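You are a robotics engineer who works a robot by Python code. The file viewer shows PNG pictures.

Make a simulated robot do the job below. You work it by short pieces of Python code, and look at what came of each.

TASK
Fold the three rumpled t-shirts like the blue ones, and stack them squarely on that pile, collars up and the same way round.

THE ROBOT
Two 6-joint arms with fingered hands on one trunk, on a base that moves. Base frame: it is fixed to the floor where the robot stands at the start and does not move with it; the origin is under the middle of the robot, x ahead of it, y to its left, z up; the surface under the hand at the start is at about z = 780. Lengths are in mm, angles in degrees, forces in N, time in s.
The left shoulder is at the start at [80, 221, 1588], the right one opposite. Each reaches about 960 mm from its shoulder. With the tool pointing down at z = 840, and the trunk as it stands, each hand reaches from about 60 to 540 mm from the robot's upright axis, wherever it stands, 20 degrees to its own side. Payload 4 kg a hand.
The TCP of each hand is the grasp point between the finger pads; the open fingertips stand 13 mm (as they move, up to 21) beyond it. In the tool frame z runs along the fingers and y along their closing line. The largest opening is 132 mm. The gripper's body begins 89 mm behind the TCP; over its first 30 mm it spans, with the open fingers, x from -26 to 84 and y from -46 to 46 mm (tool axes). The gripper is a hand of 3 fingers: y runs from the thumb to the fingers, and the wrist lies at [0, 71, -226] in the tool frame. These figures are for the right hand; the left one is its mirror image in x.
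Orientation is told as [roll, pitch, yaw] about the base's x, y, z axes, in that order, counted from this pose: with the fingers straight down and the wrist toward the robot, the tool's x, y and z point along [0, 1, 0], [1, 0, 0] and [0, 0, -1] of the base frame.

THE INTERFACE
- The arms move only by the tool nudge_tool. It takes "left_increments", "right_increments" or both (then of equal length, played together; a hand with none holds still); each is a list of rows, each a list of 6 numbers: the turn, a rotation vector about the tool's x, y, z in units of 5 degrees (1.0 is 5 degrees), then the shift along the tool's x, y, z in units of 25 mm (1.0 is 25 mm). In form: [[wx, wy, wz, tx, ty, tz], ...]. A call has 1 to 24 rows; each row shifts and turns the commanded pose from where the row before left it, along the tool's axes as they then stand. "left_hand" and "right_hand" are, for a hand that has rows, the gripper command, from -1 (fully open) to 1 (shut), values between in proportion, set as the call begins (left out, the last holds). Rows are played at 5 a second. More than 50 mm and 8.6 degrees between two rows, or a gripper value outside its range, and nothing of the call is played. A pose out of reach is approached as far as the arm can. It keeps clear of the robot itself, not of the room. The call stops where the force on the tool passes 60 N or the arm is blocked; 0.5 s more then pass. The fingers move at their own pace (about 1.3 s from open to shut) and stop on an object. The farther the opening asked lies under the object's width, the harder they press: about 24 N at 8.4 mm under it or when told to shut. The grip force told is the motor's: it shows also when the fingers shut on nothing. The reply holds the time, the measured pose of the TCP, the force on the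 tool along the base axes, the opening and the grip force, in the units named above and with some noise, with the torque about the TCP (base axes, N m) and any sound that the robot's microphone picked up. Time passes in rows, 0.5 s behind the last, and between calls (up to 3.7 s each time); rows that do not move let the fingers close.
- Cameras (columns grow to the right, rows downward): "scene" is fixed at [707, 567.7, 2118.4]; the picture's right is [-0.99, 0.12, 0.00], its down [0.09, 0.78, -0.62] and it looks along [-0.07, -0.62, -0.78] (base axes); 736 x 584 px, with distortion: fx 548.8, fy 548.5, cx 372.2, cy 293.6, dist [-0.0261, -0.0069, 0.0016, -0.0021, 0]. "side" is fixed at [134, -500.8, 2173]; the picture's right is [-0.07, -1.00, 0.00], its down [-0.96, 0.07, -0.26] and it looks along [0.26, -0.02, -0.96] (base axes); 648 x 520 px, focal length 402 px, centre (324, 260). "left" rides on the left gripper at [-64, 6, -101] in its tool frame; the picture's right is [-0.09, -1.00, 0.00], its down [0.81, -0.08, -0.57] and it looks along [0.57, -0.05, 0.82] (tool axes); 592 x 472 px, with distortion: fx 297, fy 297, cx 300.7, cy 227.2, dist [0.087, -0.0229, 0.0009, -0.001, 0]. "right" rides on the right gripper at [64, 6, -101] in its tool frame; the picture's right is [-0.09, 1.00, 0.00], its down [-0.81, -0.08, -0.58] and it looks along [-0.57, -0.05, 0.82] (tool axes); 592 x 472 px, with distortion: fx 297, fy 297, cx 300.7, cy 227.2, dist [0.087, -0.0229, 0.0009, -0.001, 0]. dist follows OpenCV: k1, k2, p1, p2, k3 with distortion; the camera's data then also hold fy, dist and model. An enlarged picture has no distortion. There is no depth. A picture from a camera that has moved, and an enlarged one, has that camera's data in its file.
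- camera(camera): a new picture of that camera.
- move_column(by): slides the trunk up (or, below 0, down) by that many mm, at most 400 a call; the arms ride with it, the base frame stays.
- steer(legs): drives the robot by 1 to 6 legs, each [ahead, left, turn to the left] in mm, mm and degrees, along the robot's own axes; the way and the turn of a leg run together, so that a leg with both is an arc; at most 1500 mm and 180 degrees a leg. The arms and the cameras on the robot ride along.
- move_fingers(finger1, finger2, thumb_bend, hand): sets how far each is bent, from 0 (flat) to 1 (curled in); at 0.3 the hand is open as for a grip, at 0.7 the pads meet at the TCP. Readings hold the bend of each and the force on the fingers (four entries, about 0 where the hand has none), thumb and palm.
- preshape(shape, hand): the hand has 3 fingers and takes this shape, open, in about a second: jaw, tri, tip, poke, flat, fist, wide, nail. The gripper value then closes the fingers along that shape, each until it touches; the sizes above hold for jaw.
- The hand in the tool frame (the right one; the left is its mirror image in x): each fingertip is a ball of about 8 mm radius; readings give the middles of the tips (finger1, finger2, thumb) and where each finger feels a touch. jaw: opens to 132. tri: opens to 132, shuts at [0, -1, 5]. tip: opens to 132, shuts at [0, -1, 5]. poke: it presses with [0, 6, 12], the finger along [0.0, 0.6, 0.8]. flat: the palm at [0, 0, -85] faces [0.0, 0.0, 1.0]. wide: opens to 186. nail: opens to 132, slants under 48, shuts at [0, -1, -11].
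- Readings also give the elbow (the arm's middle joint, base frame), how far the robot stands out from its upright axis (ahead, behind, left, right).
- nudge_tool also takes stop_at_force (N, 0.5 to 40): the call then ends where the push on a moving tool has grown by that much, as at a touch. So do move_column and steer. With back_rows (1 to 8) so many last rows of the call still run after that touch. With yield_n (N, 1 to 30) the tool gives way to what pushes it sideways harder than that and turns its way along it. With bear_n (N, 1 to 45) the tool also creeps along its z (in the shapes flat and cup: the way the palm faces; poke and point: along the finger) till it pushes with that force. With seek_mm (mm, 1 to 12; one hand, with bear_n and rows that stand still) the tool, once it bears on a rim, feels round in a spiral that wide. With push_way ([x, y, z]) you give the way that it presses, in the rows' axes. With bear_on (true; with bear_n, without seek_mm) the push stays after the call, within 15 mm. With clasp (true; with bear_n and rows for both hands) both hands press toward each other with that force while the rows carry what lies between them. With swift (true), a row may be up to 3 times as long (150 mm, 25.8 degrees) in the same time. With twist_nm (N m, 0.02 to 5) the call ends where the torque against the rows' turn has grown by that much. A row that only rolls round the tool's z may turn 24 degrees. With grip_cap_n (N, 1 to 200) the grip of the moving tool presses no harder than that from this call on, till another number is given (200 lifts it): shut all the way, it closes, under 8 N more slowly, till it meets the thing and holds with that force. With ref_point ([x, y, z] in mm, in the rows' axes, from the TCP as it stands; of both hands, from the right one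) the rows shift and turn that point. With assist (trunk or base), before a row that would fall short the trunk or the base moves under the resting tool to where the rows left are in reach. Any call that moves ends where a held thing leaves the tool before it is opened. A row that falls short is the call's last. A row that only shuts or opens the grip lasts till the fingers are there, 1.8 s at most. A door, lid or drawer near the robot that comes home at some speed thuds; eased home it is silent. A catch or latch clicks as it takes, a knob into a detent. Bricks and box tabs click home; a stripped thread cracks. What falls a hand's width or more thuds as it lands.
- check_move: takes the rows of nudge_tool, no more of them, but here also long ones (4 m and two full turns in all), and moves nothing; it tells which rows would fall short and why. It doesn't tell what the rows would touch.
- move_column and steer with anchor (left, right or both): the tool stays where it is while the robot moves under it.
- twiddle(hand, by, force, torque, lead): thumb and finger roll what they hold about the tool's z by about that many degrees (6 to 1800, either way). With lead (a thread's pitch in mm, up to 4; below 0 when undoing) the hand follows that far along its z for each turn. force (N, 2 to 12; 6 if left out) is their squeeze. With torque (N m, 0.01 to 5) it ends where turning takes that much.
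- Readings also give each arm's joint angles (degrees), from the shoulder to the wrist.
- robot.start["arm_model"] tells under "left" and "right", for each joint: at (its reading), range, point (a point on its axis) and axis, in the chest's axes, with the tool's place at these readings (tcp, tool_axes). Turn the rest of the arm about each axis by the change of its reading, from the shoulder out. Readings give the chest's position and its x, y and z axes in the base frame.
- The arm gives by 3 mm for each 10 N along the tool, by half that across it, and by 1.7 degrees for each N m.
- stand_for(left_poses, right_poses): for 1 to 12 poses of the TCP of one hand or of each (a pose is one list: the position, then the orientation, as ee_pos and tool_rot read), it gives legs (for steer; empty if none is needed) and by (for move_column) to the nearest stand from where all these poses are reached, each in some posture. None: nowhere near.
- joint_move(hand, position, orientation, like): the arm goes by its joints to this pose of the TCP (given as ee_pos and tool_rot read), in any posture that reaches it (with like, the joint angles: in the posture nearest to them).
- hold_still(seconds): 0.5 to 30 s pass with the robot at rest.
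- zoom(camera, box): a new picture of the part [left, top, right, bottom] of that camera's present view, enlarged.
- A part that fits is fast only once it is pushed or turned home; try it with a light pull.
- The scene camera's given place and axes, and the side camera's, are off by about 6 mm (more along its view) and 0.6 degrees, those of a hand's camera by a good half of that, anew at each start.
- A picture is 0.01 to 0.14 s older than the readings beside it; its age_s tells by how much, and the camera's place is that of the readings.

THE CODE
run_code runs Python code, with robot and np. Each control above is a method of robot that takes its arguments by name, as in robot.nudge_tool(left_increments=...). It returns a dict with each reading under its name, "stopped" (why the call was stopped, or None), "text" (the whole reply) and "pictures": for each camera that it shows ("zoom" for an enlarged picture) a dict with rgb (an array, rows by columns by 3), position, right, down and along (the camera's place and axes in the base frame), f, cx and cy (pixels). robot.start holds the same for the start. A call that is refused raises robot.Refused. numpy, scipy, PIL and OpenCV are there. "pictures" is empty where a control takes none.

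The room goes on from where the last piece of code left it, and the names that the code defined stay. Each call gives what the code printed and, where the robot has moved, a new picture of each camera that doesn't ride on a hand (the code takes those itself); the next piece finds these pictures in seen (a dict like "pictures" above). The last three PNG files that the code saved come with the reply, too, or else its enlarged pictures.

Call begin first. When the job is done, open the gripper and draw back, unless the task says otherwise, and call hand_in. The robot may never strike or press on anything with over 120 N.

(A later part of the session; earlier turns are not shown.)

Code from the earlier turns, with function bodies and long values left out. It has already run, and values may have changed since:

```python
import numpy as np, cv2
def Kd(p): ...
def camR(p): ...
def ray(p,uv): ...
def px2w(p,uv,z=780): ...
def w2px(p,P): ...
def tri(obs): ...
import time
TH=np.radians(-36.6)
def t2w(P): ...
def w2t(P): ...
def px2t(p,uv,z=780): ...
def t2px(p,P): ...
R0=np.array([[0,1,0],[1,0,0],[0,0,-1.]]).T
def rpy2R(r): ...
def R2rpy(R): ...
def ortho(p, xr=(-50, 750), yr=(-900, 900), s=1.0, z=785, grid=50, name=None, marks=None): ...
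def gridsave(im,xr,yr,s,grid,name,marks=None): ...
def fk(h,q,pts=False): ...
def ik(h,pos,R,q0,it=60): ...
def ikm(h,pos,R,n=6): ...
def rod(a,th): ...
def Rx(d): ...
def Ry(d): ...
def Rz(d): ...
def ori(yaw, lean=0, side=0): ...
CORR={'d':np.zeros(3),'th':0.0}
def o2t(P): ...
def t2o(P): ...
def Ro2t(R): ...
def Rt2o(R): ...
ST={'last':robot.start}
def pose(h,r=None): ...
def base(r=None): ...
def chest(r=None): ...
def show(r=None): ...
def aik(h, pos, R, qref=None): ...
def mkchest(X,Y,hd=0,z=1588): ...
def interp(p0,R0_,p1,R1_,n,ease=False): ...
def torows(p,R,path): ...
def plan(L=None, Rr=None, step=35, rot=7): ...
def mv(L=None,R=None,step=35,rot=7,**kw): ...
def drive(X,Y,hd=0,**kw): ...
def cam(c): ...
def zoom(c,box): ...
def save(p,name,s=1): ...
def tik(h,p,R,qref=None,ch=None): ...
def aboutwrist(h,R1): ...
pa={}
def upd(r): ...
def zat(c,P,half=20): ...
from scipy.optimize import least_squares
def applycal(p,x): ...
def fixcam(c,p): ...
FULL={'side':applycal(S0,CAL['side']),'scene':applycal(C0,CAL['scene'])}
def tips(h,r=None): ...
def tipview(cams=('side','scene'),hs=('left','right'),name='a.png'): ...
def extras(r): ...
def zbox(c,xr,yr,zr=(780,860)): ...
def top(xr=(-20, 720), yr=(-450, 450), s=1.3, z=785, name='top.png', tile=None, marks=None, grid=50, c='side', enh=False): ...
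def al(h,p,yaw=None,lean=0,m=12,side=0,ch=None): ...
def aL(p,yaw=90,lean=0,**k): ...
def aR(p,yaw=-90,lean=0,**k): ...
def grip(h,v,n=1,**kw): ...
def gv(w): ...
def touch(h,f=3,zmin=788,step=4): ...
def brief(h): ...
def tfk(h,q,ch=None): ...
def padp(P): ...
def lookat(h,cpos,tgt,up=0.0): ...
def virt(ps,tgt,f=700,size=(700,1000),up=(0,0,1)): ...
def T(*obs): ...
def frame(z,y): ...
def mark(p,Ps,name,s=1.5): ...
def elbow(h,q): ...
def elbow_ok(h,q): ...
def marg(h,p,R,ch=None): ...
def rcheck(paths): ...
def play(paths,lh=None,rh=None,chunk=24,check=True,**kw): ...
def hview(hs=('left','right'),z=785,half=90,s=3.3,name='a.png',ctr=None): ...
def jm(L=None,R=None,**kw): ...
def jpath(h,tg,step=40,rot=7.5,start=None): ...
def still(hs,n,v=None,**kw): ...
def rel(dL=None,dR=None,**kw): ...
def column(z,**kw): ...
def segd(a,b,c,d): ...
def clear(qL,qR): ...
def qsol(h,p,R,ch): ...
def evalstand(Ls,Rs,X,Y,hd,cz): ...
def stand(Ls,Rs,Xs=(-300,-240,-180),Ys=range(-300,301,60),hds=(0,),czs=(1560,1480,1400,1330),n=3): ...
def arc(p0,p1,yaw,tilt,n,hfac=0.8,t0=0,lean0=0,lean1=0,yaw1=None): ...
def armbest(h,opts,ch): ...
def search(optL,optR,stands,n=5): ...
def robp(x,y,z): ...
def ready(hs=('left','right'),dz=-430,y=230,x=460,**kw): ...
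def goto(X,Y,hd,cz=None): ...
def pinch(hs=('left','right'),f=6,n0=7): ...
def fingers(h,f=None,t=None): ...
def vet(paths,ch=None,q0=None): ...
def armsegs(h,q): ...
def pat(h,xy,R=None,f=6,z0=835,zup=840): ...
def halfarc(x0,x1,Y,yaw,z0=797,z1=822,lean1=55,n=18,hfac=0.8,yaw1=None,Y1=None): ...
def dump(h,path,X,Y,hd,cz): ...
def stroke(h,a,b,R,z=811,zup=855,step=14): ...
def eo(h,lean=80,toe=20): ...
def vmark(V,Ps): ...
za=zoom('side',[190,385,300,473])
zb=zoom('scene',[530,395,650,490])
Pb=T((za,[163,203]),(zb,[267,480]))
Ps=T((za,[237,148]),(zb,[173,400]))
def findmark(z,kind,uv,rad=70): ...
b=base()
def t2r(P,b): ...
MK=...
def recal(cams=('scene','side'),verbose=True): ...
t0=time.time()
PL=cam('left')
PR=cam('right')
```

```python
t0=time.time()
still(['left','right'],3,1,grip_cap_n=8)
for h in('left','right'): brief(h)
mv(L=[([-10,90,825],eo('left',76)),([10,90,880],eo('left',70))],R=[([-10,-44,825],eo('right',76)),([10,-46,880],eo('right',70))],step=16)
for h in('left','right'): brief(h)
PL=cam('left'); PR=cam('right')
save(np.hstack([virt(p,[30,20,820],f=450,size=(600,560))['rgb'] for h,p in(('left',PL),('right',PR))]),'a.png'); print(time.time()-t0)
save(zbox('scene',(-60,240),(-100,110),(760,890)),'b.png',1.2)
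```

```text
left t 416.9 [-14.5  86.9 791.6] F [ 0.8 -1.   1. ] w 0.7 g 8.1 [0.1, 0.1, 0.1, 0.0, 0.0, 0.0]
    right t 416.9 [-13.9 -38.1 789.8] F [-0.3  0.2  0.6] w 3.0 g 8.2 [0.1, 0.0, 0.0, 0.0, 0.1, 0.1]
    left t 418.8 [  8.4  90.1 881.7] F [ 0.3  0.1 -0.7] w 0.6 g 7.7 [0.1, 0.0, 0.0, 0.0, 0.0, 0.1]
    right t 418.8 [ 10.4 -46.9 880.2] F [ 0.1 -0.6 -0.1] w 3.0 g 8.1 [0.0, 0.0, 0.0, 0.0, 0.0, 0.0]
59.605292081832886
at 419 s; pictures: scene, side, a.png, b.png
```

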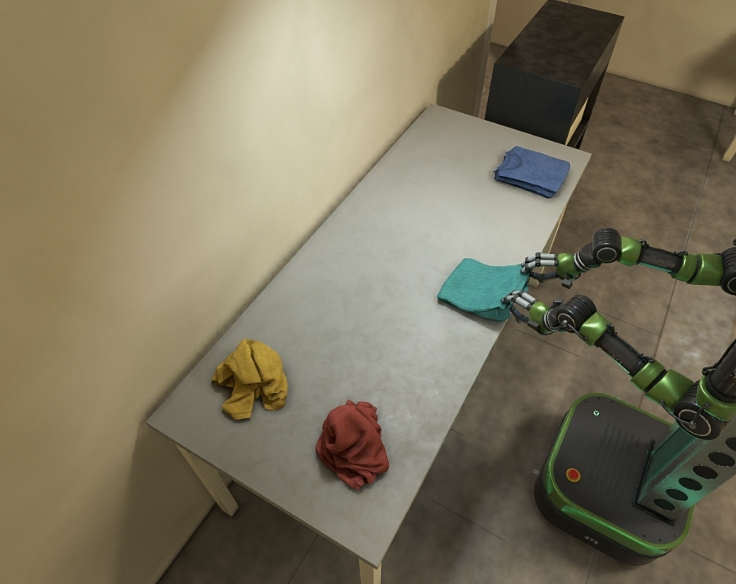

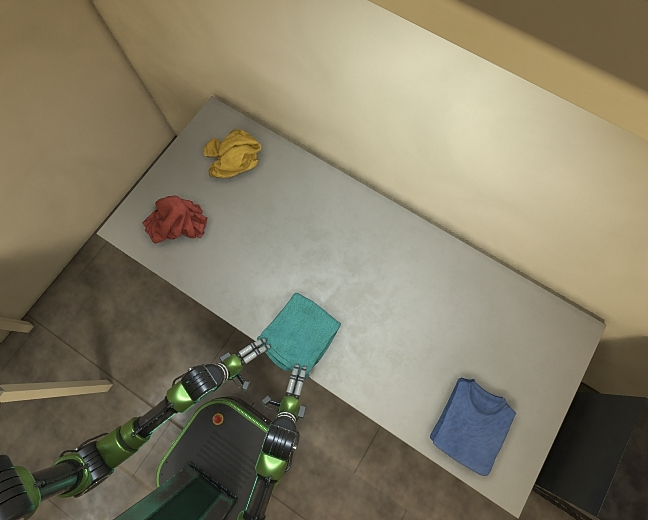

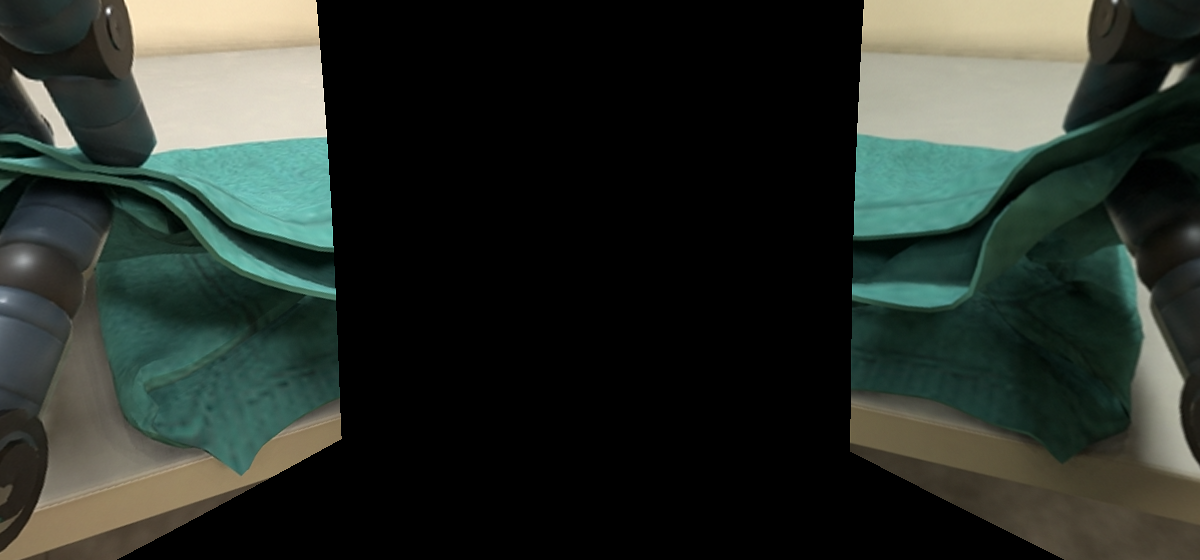

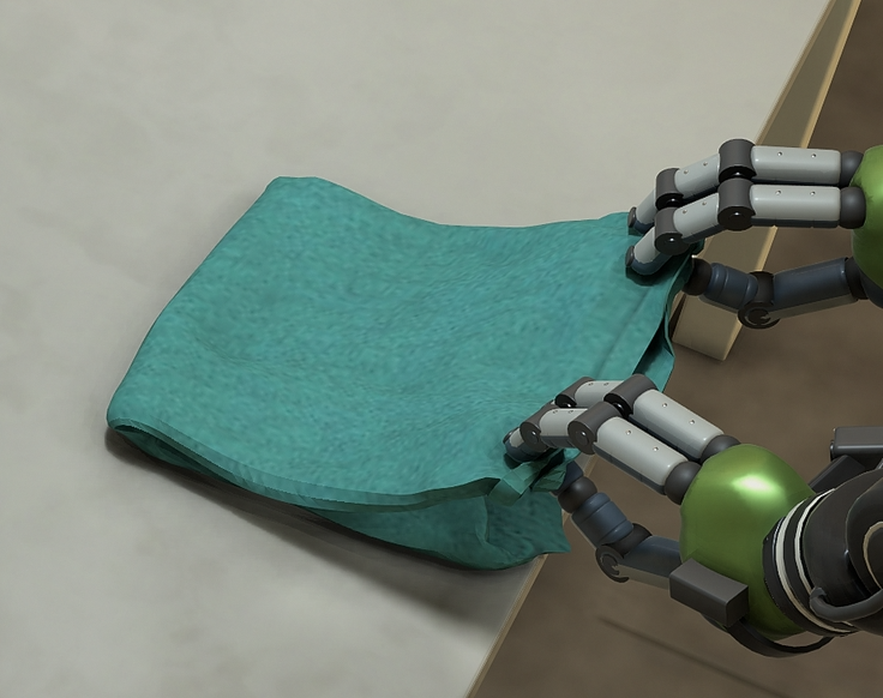

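```python
t0=time.time()
def pol(cx,r,a,Y): return [cx-r*np.cos(np.radians(a)),Y,795+r*np.sin(np.radians(a))]
Lw=[(pol(214,215,45,86),eo('left',62)),(pol(220,205,75,85),eo('left',55)),(pol(232,195,100,84),eo('left',50)),(pol(230,205,70,84),eo('left',55)),(pol(230,208,45,84),eo('left',62)),(pol(230,209,22,84),eo('left',66)),([20,84,822],eo('left',70))]
Rw=[(pol(206,210,45,-49),eo('right',62)),(pol(214,197,75,-50),eo('right',55)),(pol(230,183,100,-51),eo('right',50)),(pol(228,193,70,-51),eo('right',55)),(pol(228,195,45,-51),eo('right',62)),(pol(228,196,22,-51),eo('right',66)),([32,-51,822],eo('right',70))]
mv(L=Lw,R=Rw,step=30); show(); print(time.time()-t0)
top((-80,280),(-150,170),2.4,name='a.png',enh=True,z=800)
save(zbox('scene',(-60,240),(-100,110),(760,830)),'b.png',1.2)
```

```text
t=424.0 stopped: None base [-5.425e+02  3.290e+01  2.000e-01] chestz 1401.8
  left [ 21.1  85.3 820.6] rpy [  1. -70. -21.] F [ 0.2 -0.4  0.2] w 0.6 g 8.4 q [-19  -9  95   0 -56  -1]
  right [ 30.8 -51.1 822.1] rpy [ -1. -70.  21.] F [0.4 0.3 0. ] w 3.0 g 8.1 q [-13  -9  95   4 -56  -9]
76.32237195968628
at 424 s; pictures: scene, side, a.png, b.png
```

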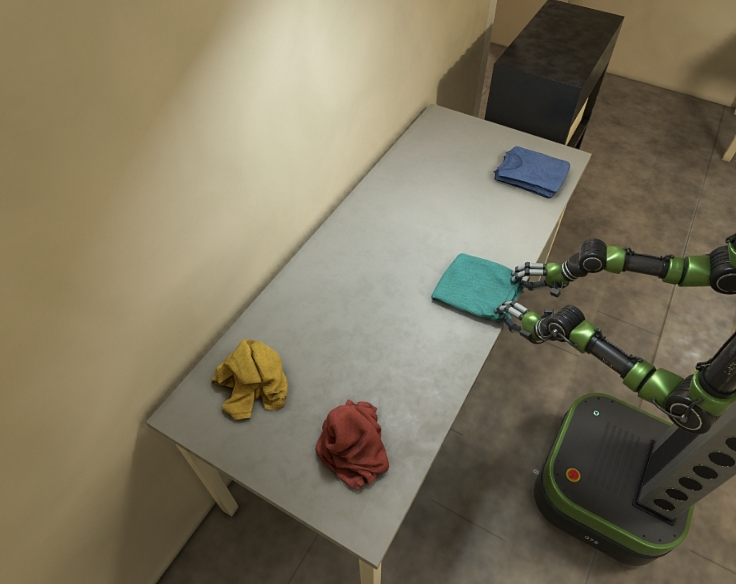

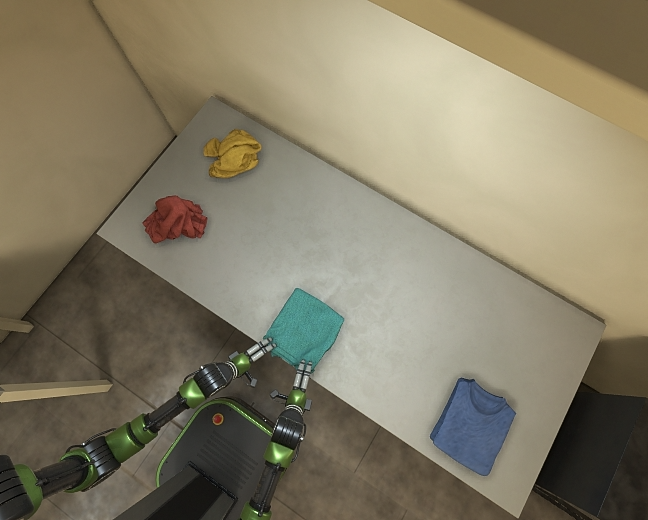

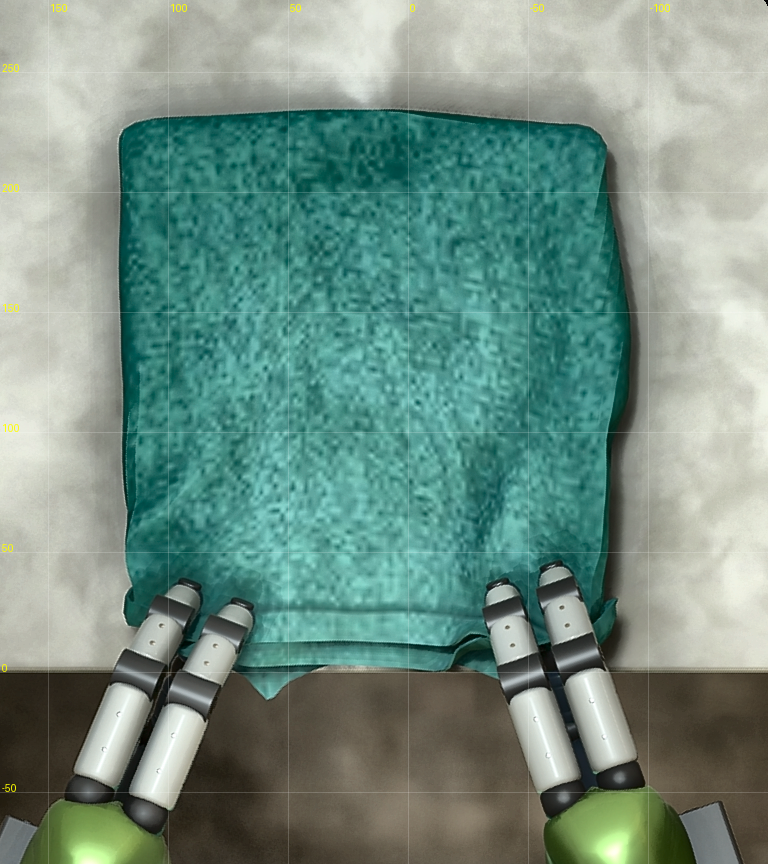

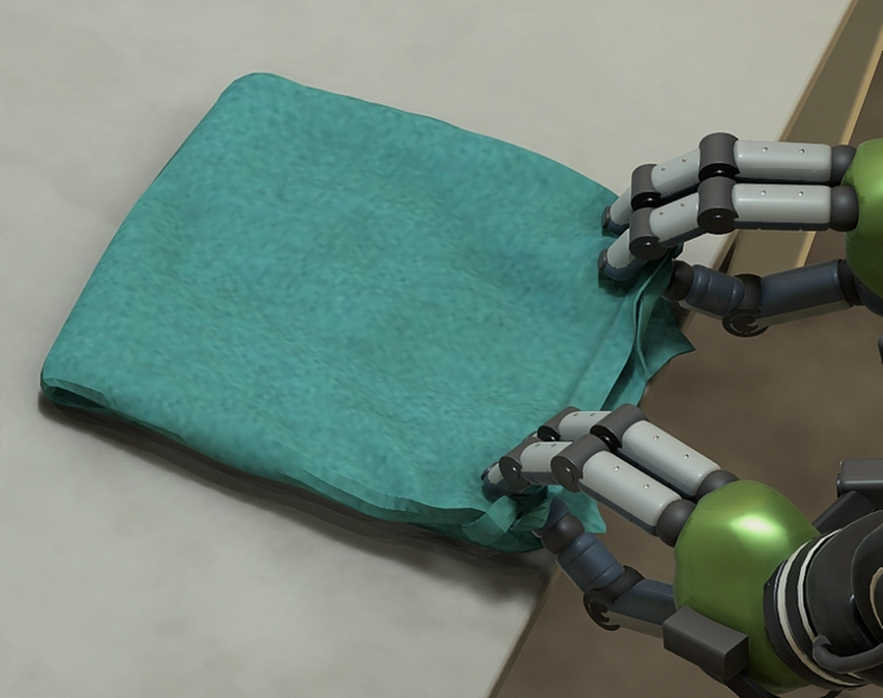

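```python
t0=time.time()
mv(L=(pose('left')[0]+[0,0,-6],None),R=(pose('right')[0]+[0,0,-6],None),lh=gv(18),rh=gv(18),check=False)
still(['left','right'],2)
rel([-45,14,2],[-55,-18,2],step=14)
mv(L=[([-20,95,870],eo('left',60)),([72,85,850],eo('left',30)),([72,85,826],eo('left',30))],R=[([-20,-60,870],eo('right',60)),([72,-50,850],eo('right',30)),([72,-50,826],eo('right',30))],lh=0.9,rh=0.9,step=35)
mv(L=([72,85,811],None),R=([72,-50,811],None),step=8)
still(['left','right'],6,bear_n=5)
for h in('left','right'): brief(h)
pa={}
for h in('left','right'):
    p,R=pose(h); pa[h]=interp(p,R,p+[-46,0,0],R,7)
play(pa)
for h in('left','right'): brief(h)
mv(L=[(pose('left')[0]+[0,0,45],None),([-70,120,870],eo('left',60))],R=[(pose('right')[0]+[0,0,45],None),([-70,-85,870],eo('right',60))])
print(time.time()-t0)
top((-100,260),(-150,170),2.4,name='a.png',enh=True,z=790)
save(zbox('scene',(-80,220),(-100,110),(750,830)),'b.png',1.2)
```

```text
VET arms close row 6 4
Traceback (most recent call last):
  File "code97", line 6, in <module>
    mv(L=[([-20,95,870],eo('left',60)),([72,85,850],eo('left',30)),([72,85,826],eo('left',30))],R=[([-20,-60,870],eo('right',60)),([72,-50,850],eo('right',30)),([72,-50,826],eo('right',30))],lh=0.9,rh=0.9,step=35)
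    ~~^^^^^^^^^^^^^^^^^^^^^^^^^^^^^^^^^^^^^^^^^^^^^^^^^^^^^^^^^^^^^^^^^^^^^^^^^^^^^^^^^^^^^^^^^^^^^^^^^^^^^^^^^^^^^^^^^^^^^^^^^^^^^^^^^^^^^^^^^^^^^^^^^^^^^^^^^^^^^^^^^^^^^^^^^^^^^^^^^^^^^^^^^^^^^^^^^^^^^^^^^^^^^^^
  File "code32", line 39, in play
    if check and not (vet(paths) and rcheck(paths)): raise Exception('vet failed')
                                                     ^^^^^^^^^^^^^^^^^^^^^^^^^^^^^
Exception: vet failed
at 427 s; pictures: scene, side
```

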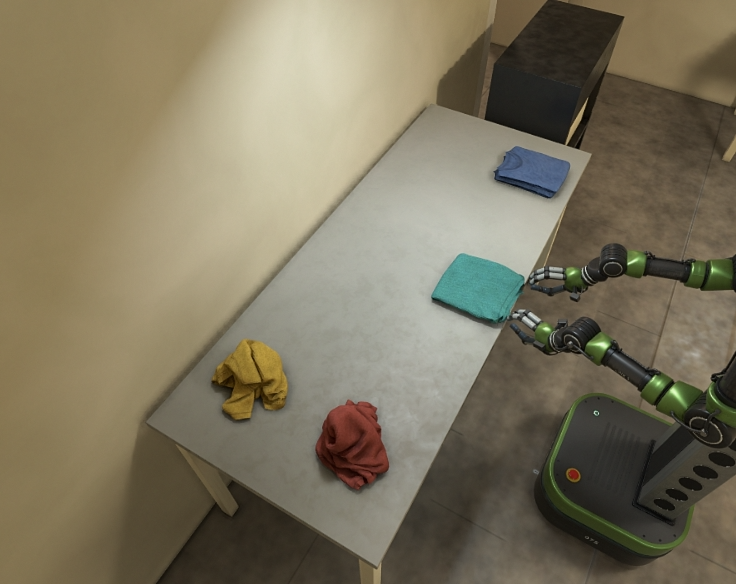

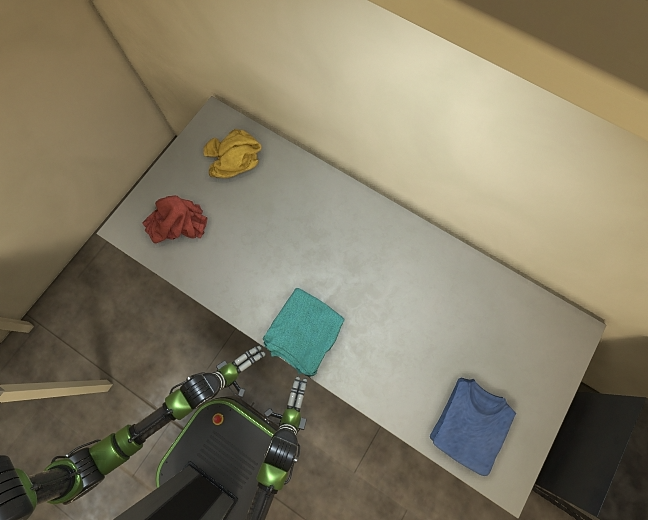

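```python
def eo(h,lean=80,toe=20): return Ry(-lean)@Rx(toe if h=='right' else -toe)@R0
zs_=zbox('side',(30,300),(-710,-490),(790,815)); zc_=zbox('scene',(30,300),(-710,-490),(790,815))
zl=zoom('scene',[500,190,620,300])
save(np.hstack([zs_['rgb'],zc_['rgb'][:520]]),'a.png'); save(zl,'b.png')
```

```text
at 427 s; pictures: a.png, b.png
```

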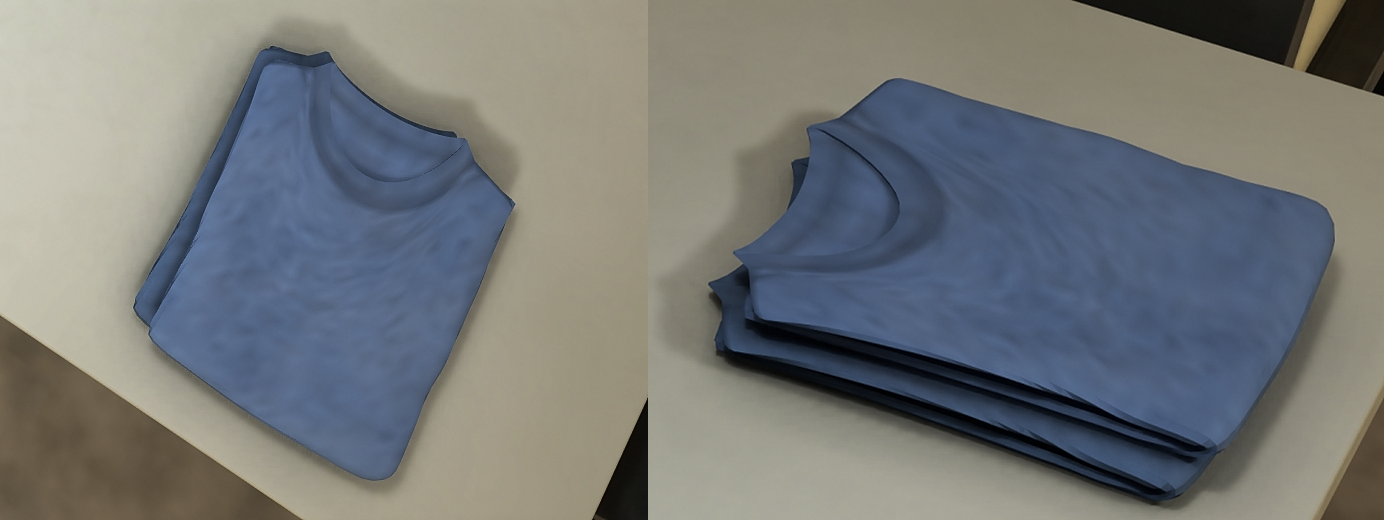

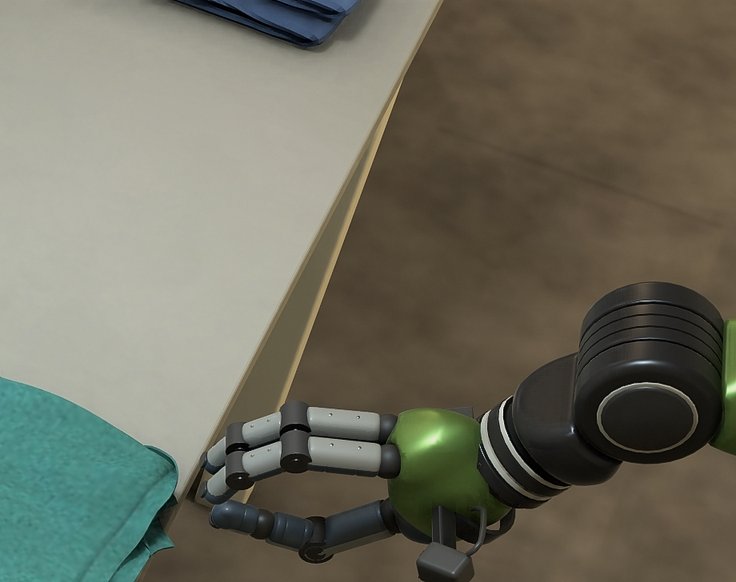

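```python
T((zs_,[331,63]),(zc_,[85,253])); T((zs_,[463,139]),(zc_,[160,128])); T((zs_,[515,205]),(zc_,[243,79])); T((zs_,[263,68]),(zc_,[108,316])); T((zs_,[329,52]),(zc_,[61,283])); T((zs_,[150,334]),(zc_,[570,452]))
print(px2t(FULL['scene'],[[527,285],[537,288]],0))
for ln in(10,0,-10):
  for toe in(20,12):
    Ls=[([235,-528,845],eo('left',ln,toe)),([50,-528,1020],eo('left',45,toe))]; Rs=[([235,-662,845],eo('right',ln,toe)),([50,-662,1020],eo('right',45,toe))]
    print(ln,toe,stand(Ls[:1],Rs[:1],Xs=(-130,-170,-210,-300),Ys=(-400,-450,-520,-595),hds=(0,-10,-20),czs=(1588,),n=60)[:1],
      [s for s in stand(Ls[:1],Rs[:1],Xs=(-130,-170,-210),Ys=(-400,-450),hds=(0,-10,-20,-30),czs=(1588,),n=2)])
```

```text
[ 282. -542.  812.] [0.7 0.7]
[ 287. -648.  810.] [0.5 0.5]
[ 266. -699.  814.] [0.2 0.2]
[ 253. -500.  817.] [2.6 2.6]
[ 292. -545.  790.] [0. 0.]
[  47. -519.  812.] [0.6 0.6]
[[  67.57579753 -780.28792104    0.        ]
 [  17.65215365 -786.71188944    0.        ]]
10 20 [(21, 22, 42, -210, -400, -20, 1588)] [(21, 22, 42, -170, -400, -30, 1588), (21, 22, 42, -210, -400, -20, 1588)]
10 12 [] []
0 20 [(14, 14, 42, -170, -400, -20, 1588)] [(14, 14, 42, -130, -450, -30, 1588), (14, 14, 42, -170, -400, -20, 1588)]
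0 12 [] []
-10 20 [(7, 7, 42, -170, -520, -10, 1588)] [(4, 4, 42, -170, -450, -10, 1588), (3, 3, 42, -130, -450, -20, 1588)]
-10 12 [] []
at 427 s; pictures: none, as the robot has not moved
```

```python
def uo(h,lean=80,toe=25): return Ry(-lean)@Rx(toe if h=='right' else -toe)@Rz(180)@R0
for toe in(20,35):
  for cz in(1400,1250):
    print('toe',toe,'cz',cz)
    dump('right',[(np.array([-14,-50,785.]),uo('right',l,toe)) for l in(85,70,55)]+[(np.array([60,-50,1000.]),uo('right',l,toe)) for l in(55,30,0)],-540,20,0,cz)
print('end')
for cz in(1588,1500):
    dump('right',[(np.array([50,-665,1020.]),uo('right',10,30)),(np.array([150,-665,920.]),uo('right',-20,30)),(np.array([235,-665,845.]),uo('right',-45,30))],-300,-598,0,cz)
```

```text
toe 20 cz 1400
   [-14. -50. 785.] (array([-18,   2,  36, 180, -87,   2]), -16, array([ 126., -204., -372.]))
   [-14. -50. 785.] (array([ -19,  -10,   64, -177,  -57,    5]), -13, array([  52., -229., -376.]))
   [-14. -50. 785.] (array([ -18,  -14,   80, -175,  -31,    7]), -11, array([  22., -238., -373.]))
   [  60.  -50. 1000.] (array([-14, -10, 114,  13,  -7, 179]), -7, array([  46., -228., -375.]))
   [  60.  -50. 1000.] (array([ -12,    0,  118,    5,  -46, -167]), 5, array([ 112., -213., -375.]))
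   [  60.  -50. 1000.] (array([  -9,   17,  107,    9,  -81, -161]), 11, array([ 221., -197., -346.]))
toe 20 cz 1250
   [-14. -50. 785.] (array([-18, -17,  89, 179, -54,   3]), -15, array([   4., -244., -369.]))
   [-14. -50. 785.] (array([ -19,  -21,  102, -176,  -30,    3]), -12, array([ -20., -253., -363.]))
   [-14. -50. 785.] (array([ -18,  -22,  112, -157,   -7,  -12]), 7, array([ -22., -252., -363.]))
   [  60.  -50. 1000.] (array([ -14,   -2,  132,    3,  -34, -171]), 1, array([ 101., -215., -375.]))
   [  60.  -50. 1000.] (array([ -12,   14,  130,    4,  -72, -164]), 8, array([ 199., -195., -354.]))
   [  60.  -50. 1000.] (array([  -9,   32,  114,    9, -103, -158]), 12, array([ 302., -183., -297.]))
toe 35 cz 1400
   [-14. -50. 785.] (array([ -5,   7,  29, 158, -93,  20]), 6, array([ 158., -214., -367.]))
   [-14. -50. 785.] (array([ -5,  -6,  58, 156, -64,  33]), 8, array([  73., -221., -377.]))
   [-14. -50. 785.] (array([ -5, -11,  74, 147, -42,  49]), 17, array([  39., -224., -375.]))
   [  60.  -50. 1000.] (array([ -4,  -8, 109,  89, -22, 115]), 38, array([  58., -222., -376.]))
   [  60.  -50. 1000.] (array([ -3,   0, 114,  35, -43, 178]), -6, array([ 111., -219., -375.]))
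   [  60.  -50. 1000.] (array([  -3,   15,  105,   25,  -75, -160]), 12, array([ 207., -215., -352.]))
toe 35 cz 1250
   [-14. -50. 785.] (array([ -5, -15,  86, 154, -60,  34]), 10, array([  16., -226., -372.]))
   [-14. -50. 785.] (array([ -5, -19,  98, 145, -40,  50]), 19, array([  -9., -228., -367.]))
   [-14. -50. 785.] (array([ -5, -19, 108, 118, -24,  83]), 39, array([ -14., -228., -366.]))
   [  60.  -50. 1000.] (array([ -4,  -1, 128,  42, -34, 167]), 5, array([ 105., -219., -375.]))
   [  60.  -50. 1000.] (array([  -3,   12,  128,   25,  -66, -166]), 6, array([ 189., -214., -358.]))
   [  60.  -50. 1000.] (array([  -3,   28,  115,   24,  -96, -151]), 19, array([ 285., -211., -312.]))
end
   [  50. -665. 1020.] (array([ -14,  -33,  121,   20,  -33, -168]), 4, array([ -92., -263., -336.]))
   [ 150. -665.  920.] (array([  -6,    0,   83,   23,  -58, -166]), 6, array([ 110., -217., -375.]))
   [ 235. -665.  845.] None
   [  50. -665. 1020.] (array([ -14,  -33,  136,   15,  -47, -162]), 10, array([ -93., -263., -335.]))
   [ 150. -665.  920.] (array([  -6,   -2,   99,   21,  -72, -160]), 12, array([ 100., -218., -376.]))
   [ 235. -665.  845.] (array([  -4,   36,   28,   25,  -65, -166]), 6, array([ 325., -202., -280.]))
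at 427 s; pictures: none, as the robot has not moved
```

```python
t0=time.time()
mv(L=[([-20,95,870],eo('left',60)),([72,85,850],eo('left',28)),([72,85,826],eo('left',28))],R=[([-20,-60,870],eo('right',60)),([72,-50,850],eo('right',28)),([72,-50,826],eo('right',28))],lh=0.9,rh=0.9,step=35)
mv(L=([72,85,811],None),R=([72,-50,811],None),step=8)
still(['left','right'],6,bear_n=5)
for h in('left','right'): brief(h)
pa={}
for h in('left','right'):
    p,R=pose(h); pa[h]=interp(p,R,p+[-46,0,0],R,7)
play(pa)
for h in('left','right'): brief(h)
mv(L=[(pose('left')[0]+[0,0,45],None),([-100,115,860],eo('left',65))],R=[(pose('right')[0]+[0,0,45],None),([-100,-80,860],eo('right',65))])
print(time.time()-t0)
top((-100,260),(-150,170),2.4,name='a.png',enh=True,z=790)
save(zbox('scene',(-80,220),(-100,110),(750,830)),'b.png',1.2)
```

```text
left t 432.7 [ 74.7  85.4 806.8] F [-0.3  0.   2. ] w 8.1 g 0.0 [0.0, 0.1, 0.0, 0.0, 0.1, 0.1]
    right t 432.7 [ 73.6 -47.3 807.2] F [-0.8 -0.1  1.2] w 7.3 g 0.0 [0.1, 0.0, 0.0, 0.1, 0.0, 0.1]
    left t 434.5 [ 28.8  84.5 806.5] F [0.  0.6 0.7] w 4.4 g 0.8 [0.1, 0.1, 0.0, 0.1, 0.0, 0.1]
    right t 434.5 [ 28.3 -47.8 806.9] F [ 1.1 -0.3  2.2] w 6.4 g 0.1 [0.0, 0.0, 0.1, 0.1, 0.0, 0.0]
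101.90249228477478
at 437 s; pictures: scene, side, a.png, b.png
```

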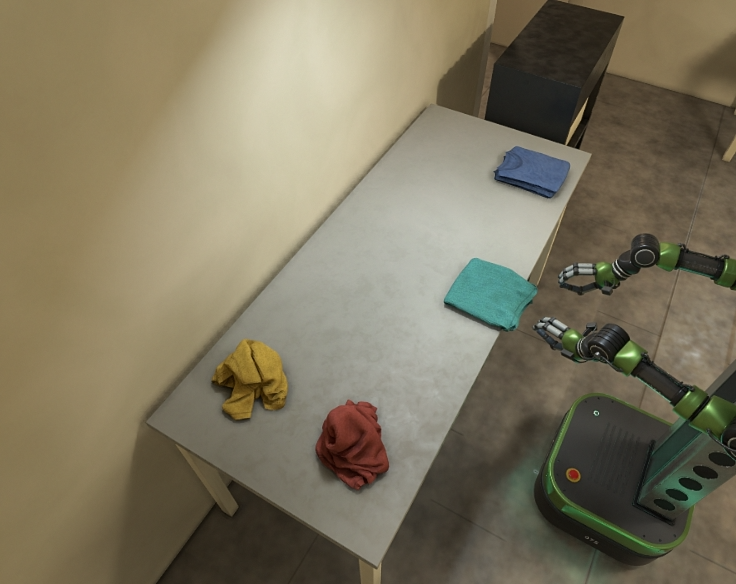

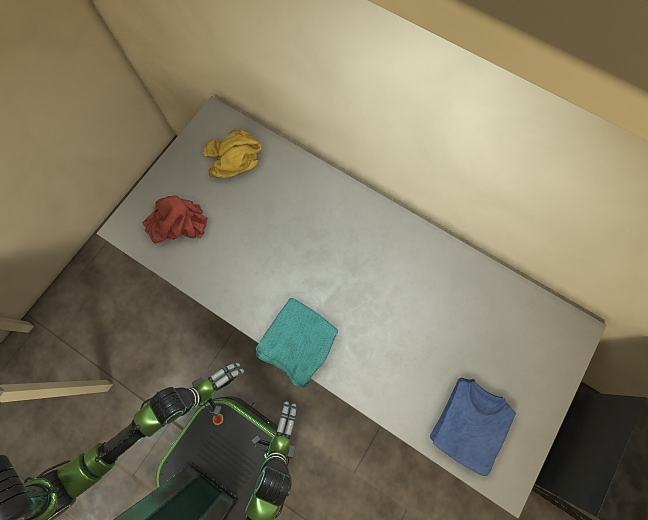

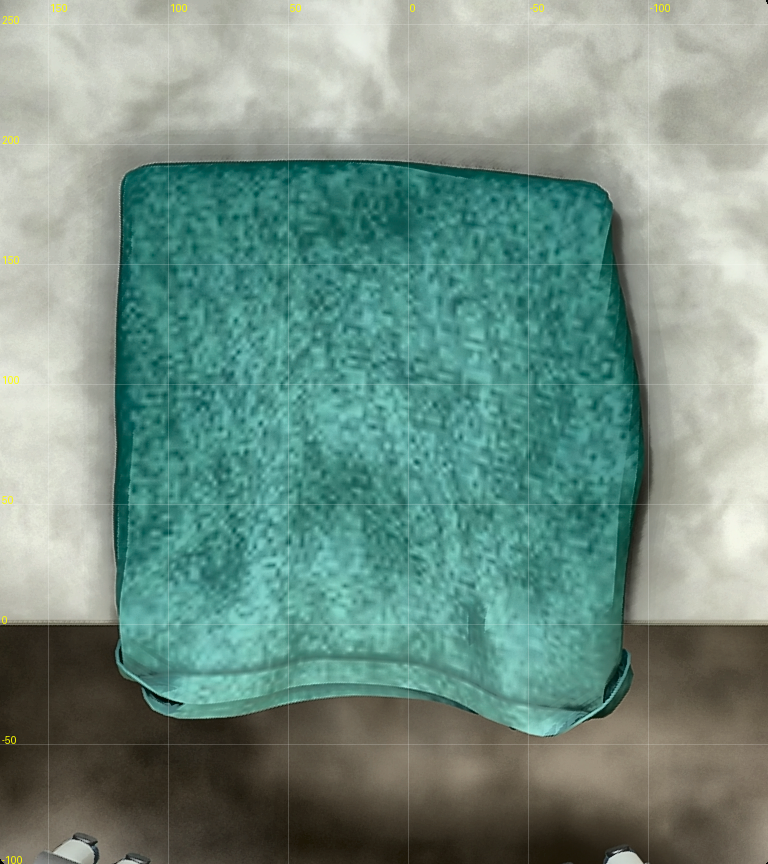

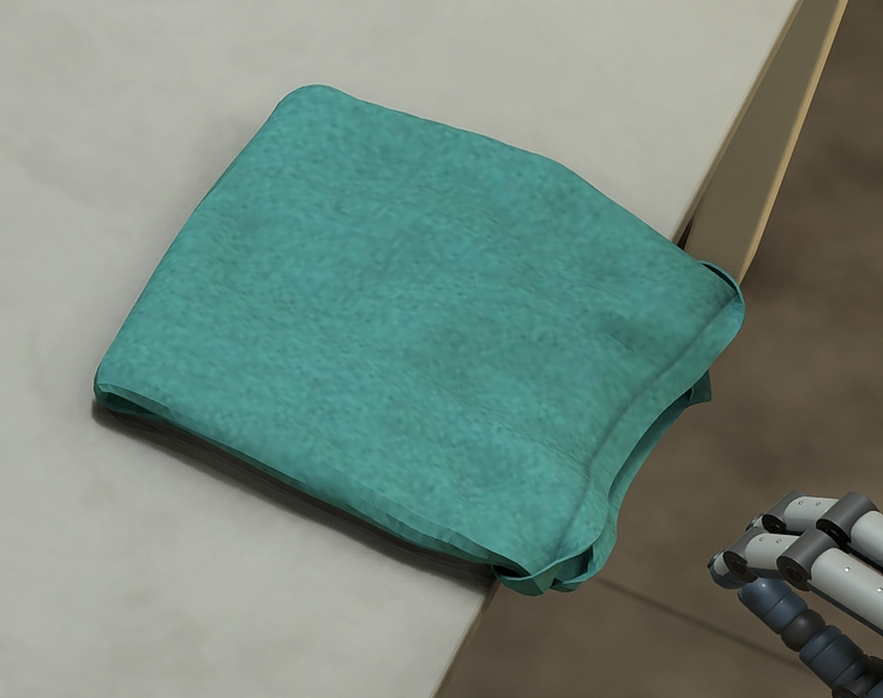

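```python
t0=time.time()
mv(L=[([-110,105,800],eo('left',85)),([-75,98,786],eo('left',88))],R=[([-110,-88,800],eo('right',85)),([-75,-81,786],eo('right',88))],lh=gv(100),rh=gv(100)); show()
PL=cam('left'); PR=cam('right')
save(np.hstack([vmark(virt(p,[-15,y,775],f=420,size=(600,500)),[[-14,y,786],[-10,y,728]]) for p,y in((PL,76),(PR,-59))]),'a.png'); print(time.time()-t0)
```

```text
t=439.0 stopped: None base [-5.425e+02  3.290e+01  2.000e-01] chestz 1402.7
  left [-75.6  97.2 787.8] rpy [-27. -88.   7.] F [ 0.1  0.4 -0.1] w 98.6 g 0.1 q [-25 -22  88  -8 -18  12]
  right [-75.1 -81.2 784.7] rpy [ 17. -88.   3.] F [ 0.1 -0.3  0.4] w 100.6 g 0.0 q [-10 -24  89  24 -19 -28]
6.019635200500488
at 439 s; pictures: scene, side, a.png
```

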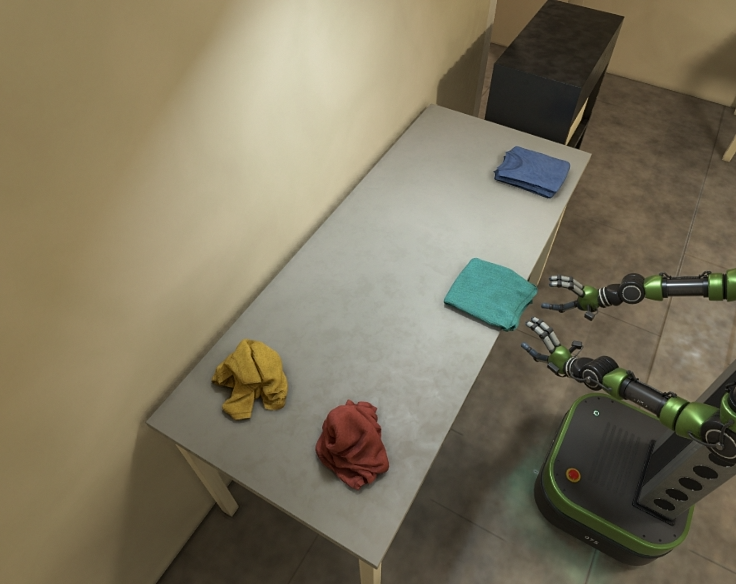

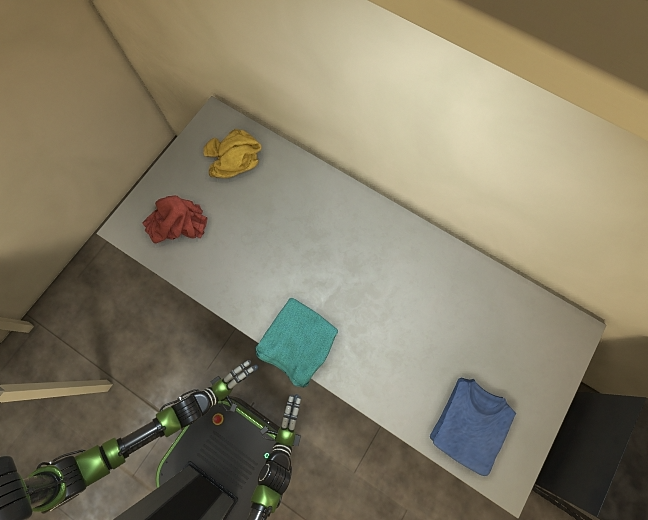

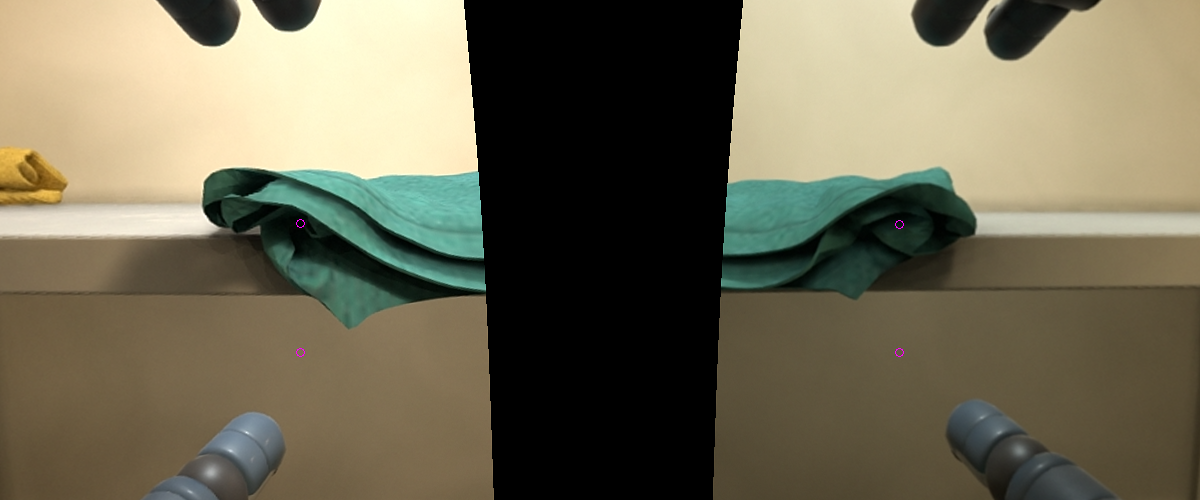

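```python
t0=time.time()
mv(L=([-14,73,788],None),R=([-14,-57,788],None),step=16)
for h in('left','right'): brief(h)
still(['left','right'],4,gv(40))
still(['left','right'],8,1,grip_cap_n=12)
for h in('left','right'): brief(h)
rel([0,0,40],[0,0,40],step=14)
PL=cam('left'); PR=cam('right')
save(np.hstack([virt(p,pose(h)[0]-[0,0,10],f=520,size=(600,500))['rgb'] for h,p in(('left',PL),('right',PR))]),'a.png'); print(time.time()-t0)
save(zbox('scene',(-80,220),(-100,110),(750,850)),'b.png',1.2)
```

```text
left t 440.7 [-13.7  73.  786.2] F [ 0.2 -0.2  0.8] w 98.6 g 0.1 [0.0, 0.0, 0.0, 0.2, 0.0, 0.0]
    right t 440.7 [-13.3 -58.2 786.3] F [ 0.7  0.3 -1.2] w 100.6 g 0.1 [0.0, 0.0, 0.0, 0.0, 0.0, 0.0]
    left t 446.3 [-14.   72.9 786.2] F [-1.   0.2  2.5] w 0.0 g 12.2 [0.0, 0.1, 0.0, 0.0, 0.8, 0.0]
    right t 446.3 [-13.9 -57.4 788.7] F [ 0.4  0.2 -0.1] w 0.0 g 11.6 [0.0, 0.0, 0.1, 0.0, 0.0, 0.0]
80.08438229560852
at 448 s; pictures: scene, side, a.png, b.png
```

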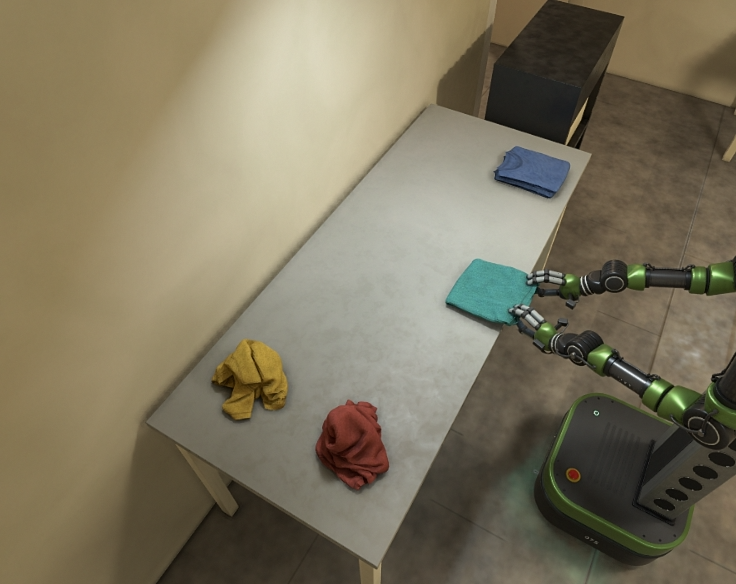

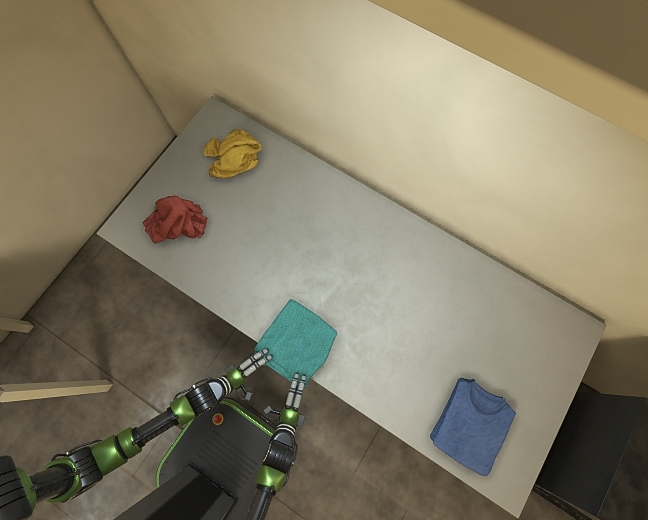

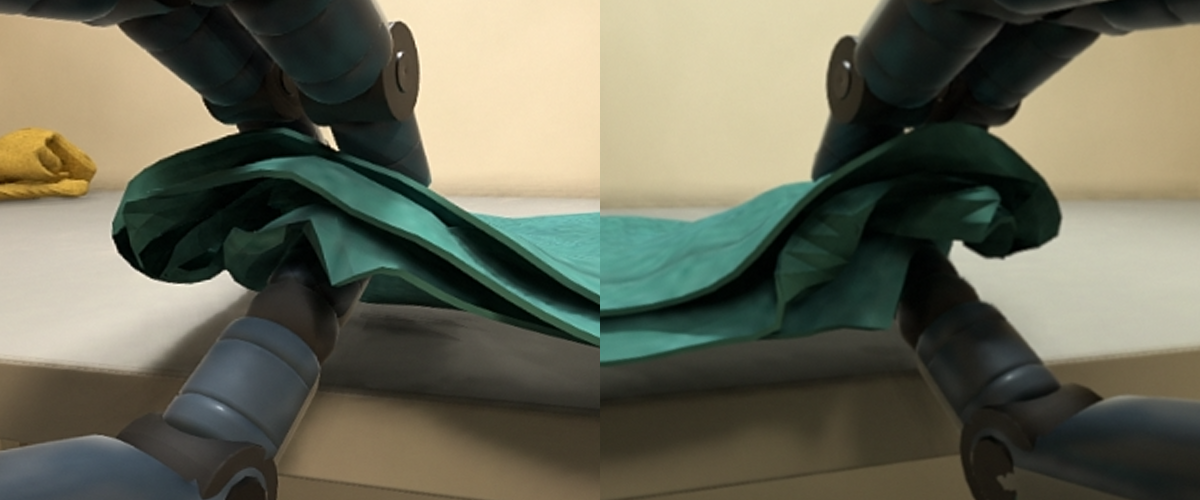

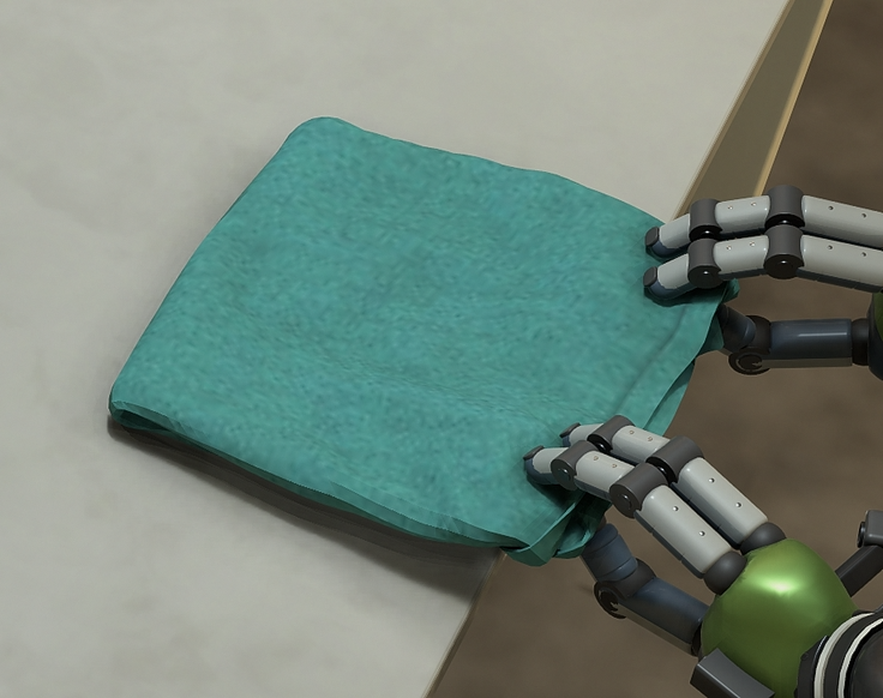

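```python
def legclear(X,Y,hd):
    P=np.array([[17,-780],[68,-780],[17,-832],[-20,-900]],float); d=(P-[X,Y])@Rz(hd)[:2,:2]
    q=np.abs(d)-(295-110); return (np.linalg.norm(np.maximum(q,0),axis=1)+np.minimum(q.max(1),0)-110).min()
def laypath(h,Y,zt,leans):
    pts=[(40,zt+235),(45,zt+195),(130,zt+130),(195,zt+70),(228,zt+32)]
    return [(np.array([x,Y,z],float),eo(h,l)) for (x,z),l in zip(pts,leans)]
for leans in((45,40,25,10,0),(60,50,30,12,-4)):
    Ls=laypath('left',-538.5,813,leans); Rs=laypath('right',-669.5,813,leans); out=[]
    for X in(-130,-170,-210,-250,-300):
        for Y in(-350,-400,-450,-500,-550,-600):
            for hd in(0,-10,-20,-30):
                if legclear(X,Y,hd)<25: continue
                m,c=evalstand(Ls,Rs,X,Y,hd,1586)
                if m>0: out.append((round(m),round(c),X,Y,hd,round(legclear(X,Y,hd))))
    out.sort(reverse=True); print(leans,out[:5])
```

```text
(45, 40, 25, 10, 0) []
(60, 50, 30, 12, -4) []
at 448 s; pictures: none, as the robot has not moved
```

```python
leans=(60,50,30,12,0)
Ls=laypath('left',-538.5,813,leans); Rs=laypath('right',-669.5,813,leans)
for st in((-170,-400,-20),(-330,-420,-20),(-330,-600,0)):
    print(st,legclear(*st)); dump('left',Ls,*st,1586); dump('right',Rs,*st,1586)
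```

```text
(-170, -400, -20) 52.04081785290481
   [  40. -538. 1048.] (array([-91, -19, 115, -22, -88,  95]), 16, array([  77.,  307., -366.]))
   [  45. -538. 1008.] (array([-83, -21, 114, -11, -80,  89]), 24, array([  64.,  317., -364.]))
   [ 130. -538.  943.] (array([-47, -18, 105,  17, -78,  53]), 37, array([  21.,  279., -368.]))
   [ 195. -538.  883.] (array([-26,  -5,  84,  32, -89,  33]), 26, array([  83.,  217., -376.]))
   [ 228. -538.  845.] (array([-17,   8,  60,  37, -94,  24]), 21, array([ 163.,  193., -365.]))
   [  40. -670. 1048.] (array([ 42, -40, 127,  23, -92, -78]), 20, array([ -84.,  -78., -311.]))
   [  45. -670. 1008.] (array([ 29, -37, 123,  16, -93, -64]), 22, array([ -93., -127., -324.]))
   [ 130. -670.  943.] (array([   4,  -16,  104,   10, -105,  -34]), 10, array([  11., -217., -371.]))
   [ 195. -670.  883.] (array([  -4,    6,   72,    7, -110,  -25]), 5, array([ 152., -215., -368.]))
   [ 228. -670.  845.] (array([  -7,   28,   30,    6, -102,  -22]), 13, array([ 283., -197., -312.]))
(-330, -420, -20) 156.4576710083944
   [  40. -538. 1048.] (array([-53, -23, 118, -12, -75,  58]), 29, array([   7.,  311., -359.]))
   [  45. -538. 1008.] (array([-45, -21, 114,  -1, -76,  50]), 33, array([   4.,  291., -363.]))
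   [ 130. -538.  943.] (array([-20,  -6,  94,  19, -88,  28]), 27, array([  76.,  221., -376.]))
   [ 195. -538.  883.] (array([ -9,  15,  60,  28, -94,  17]), 21, array([ 207.,  200., -352.]))
   [ 228. -538.  845.] None
   [  40. -670. 1048.] (array([  2, -22, 117,  21, -85, -38]), 30, array([ -32., -216., -361.]))
   [  45. -670. 1008.] (array([  0, -17, 111,  17, -91, -33]), 24, array([   2., -221., -370.]))
   [ 130. -670.  943.] (array([  -8,    7,   80,   13, -102,  -23]), 13, array([ 157., -210., -367.]))
   [ 195. -670.  883.] None
   [ 228. -670.  845.] None
(-330, -600, 0) 52.0
   [  40. -538. 1048.] (array([-31, -34, 125,   5, -67,  14]), 22, array([ -81.,  313., -331.]))
   [  45. -538. 1008.] (array([-25, -29, 119,  11, -76,  10]), 28, array([ -59.,  284., -346.]))
   [ 130. -538.  943.] (array([-14,  -6,  94,  18, -96,   3]), 19, array([  76.,  221., -376.]))
   [ 195. -538.  883.] (array([-10,  19,  54,  20, -99,  -1]), 16, array([ 231.,  193., -341.]))
   [ 228. -538.  845.] None
   [  40. -670. 1048.] (array([-28, -35, 125,   6, -67,  11]), 22, array([ -88., -308., -329.]))
   [  45. -670. 1008.] (array([-23, -30, 119,  11, -77,   7]), 28, array([ -65., -280., -345.]))
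   [ 130. -670.  943.] (array([-13,  -6,  95,  18, -97,   2]), 18, array([  74., -221., -377.]))
   [ 195. -670.  883.] (array([  -9,   19,   54,   20, -100,   -1]), 15, array([ 230., -196., -342.]))
   [ 228. -670.  845.] None
at 448 s; pictures: none, as the robot has not moved
```

```python
def laypath(h,Y,zt,leans,toe=20):
    pts=[(40,zt+235),(45,zt+195),(130,zt+130),(195,zt+70),(228,zt+32)]
    return [(np.array([x,Y,z],float),eo(h,l,toe)) for (x,z),l in zip(pts,leans)]
for toeR in(20,30):
  for leans in((60,52,35,16,0),(60,52,35,12,-8)):
    Ls=laypath('left',-538.5,813,leans,40-toeR); Rs=laypath('right',-669.5,813,leans,toeR); out=[]
    for X in(-130,-170,-210,-250):
        for Y in(-350,-400,-440,-480):
            for hd in(0,-10,-20,-30):
                if legclear(X,Y,hd)<30: continue
                m,c=evalstand(Ls[2:],Rs[2:],X,Y,hd,1586)
                if m<=0: continue
                m2,c2=evalstand(Ls[:3],Rs[:3],X-150,Y,hd,1586)
                if m2>0: out.append((round(min(m,m2)),round(min(c,c2)),X,Y,hd,round(legclear(X,Y,hd))))
    out.sort(reverse=True); print(toeR,leans,out[:4])
```

```text
20 (60, 52, 35, 16, 0) [(8, 39, -130, -400, -30, 40), (8, 39, -170, -400, -20, 52), (8, 39, -210, -400, -10, 73), (8, 39, -210, -440, -10, 37)]
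20 (60, 52, 35, 12, -8) [(4, 39, -130, -400, -20, 37)]
30 (60, 52, 35, 16, 0) [(5, 41, -130, -350, -20, 86), (5, 41, -130, -400, -20, 37), (5, 41, -170, -350, -10, 109), (3, 41, -130, -350, -10, 106)]
30 (60, 52, 35, 12, -8) [(1, 41, -130, -350, -10, 106)]
at 448 s; pictures: none, as the robot has not moved
```

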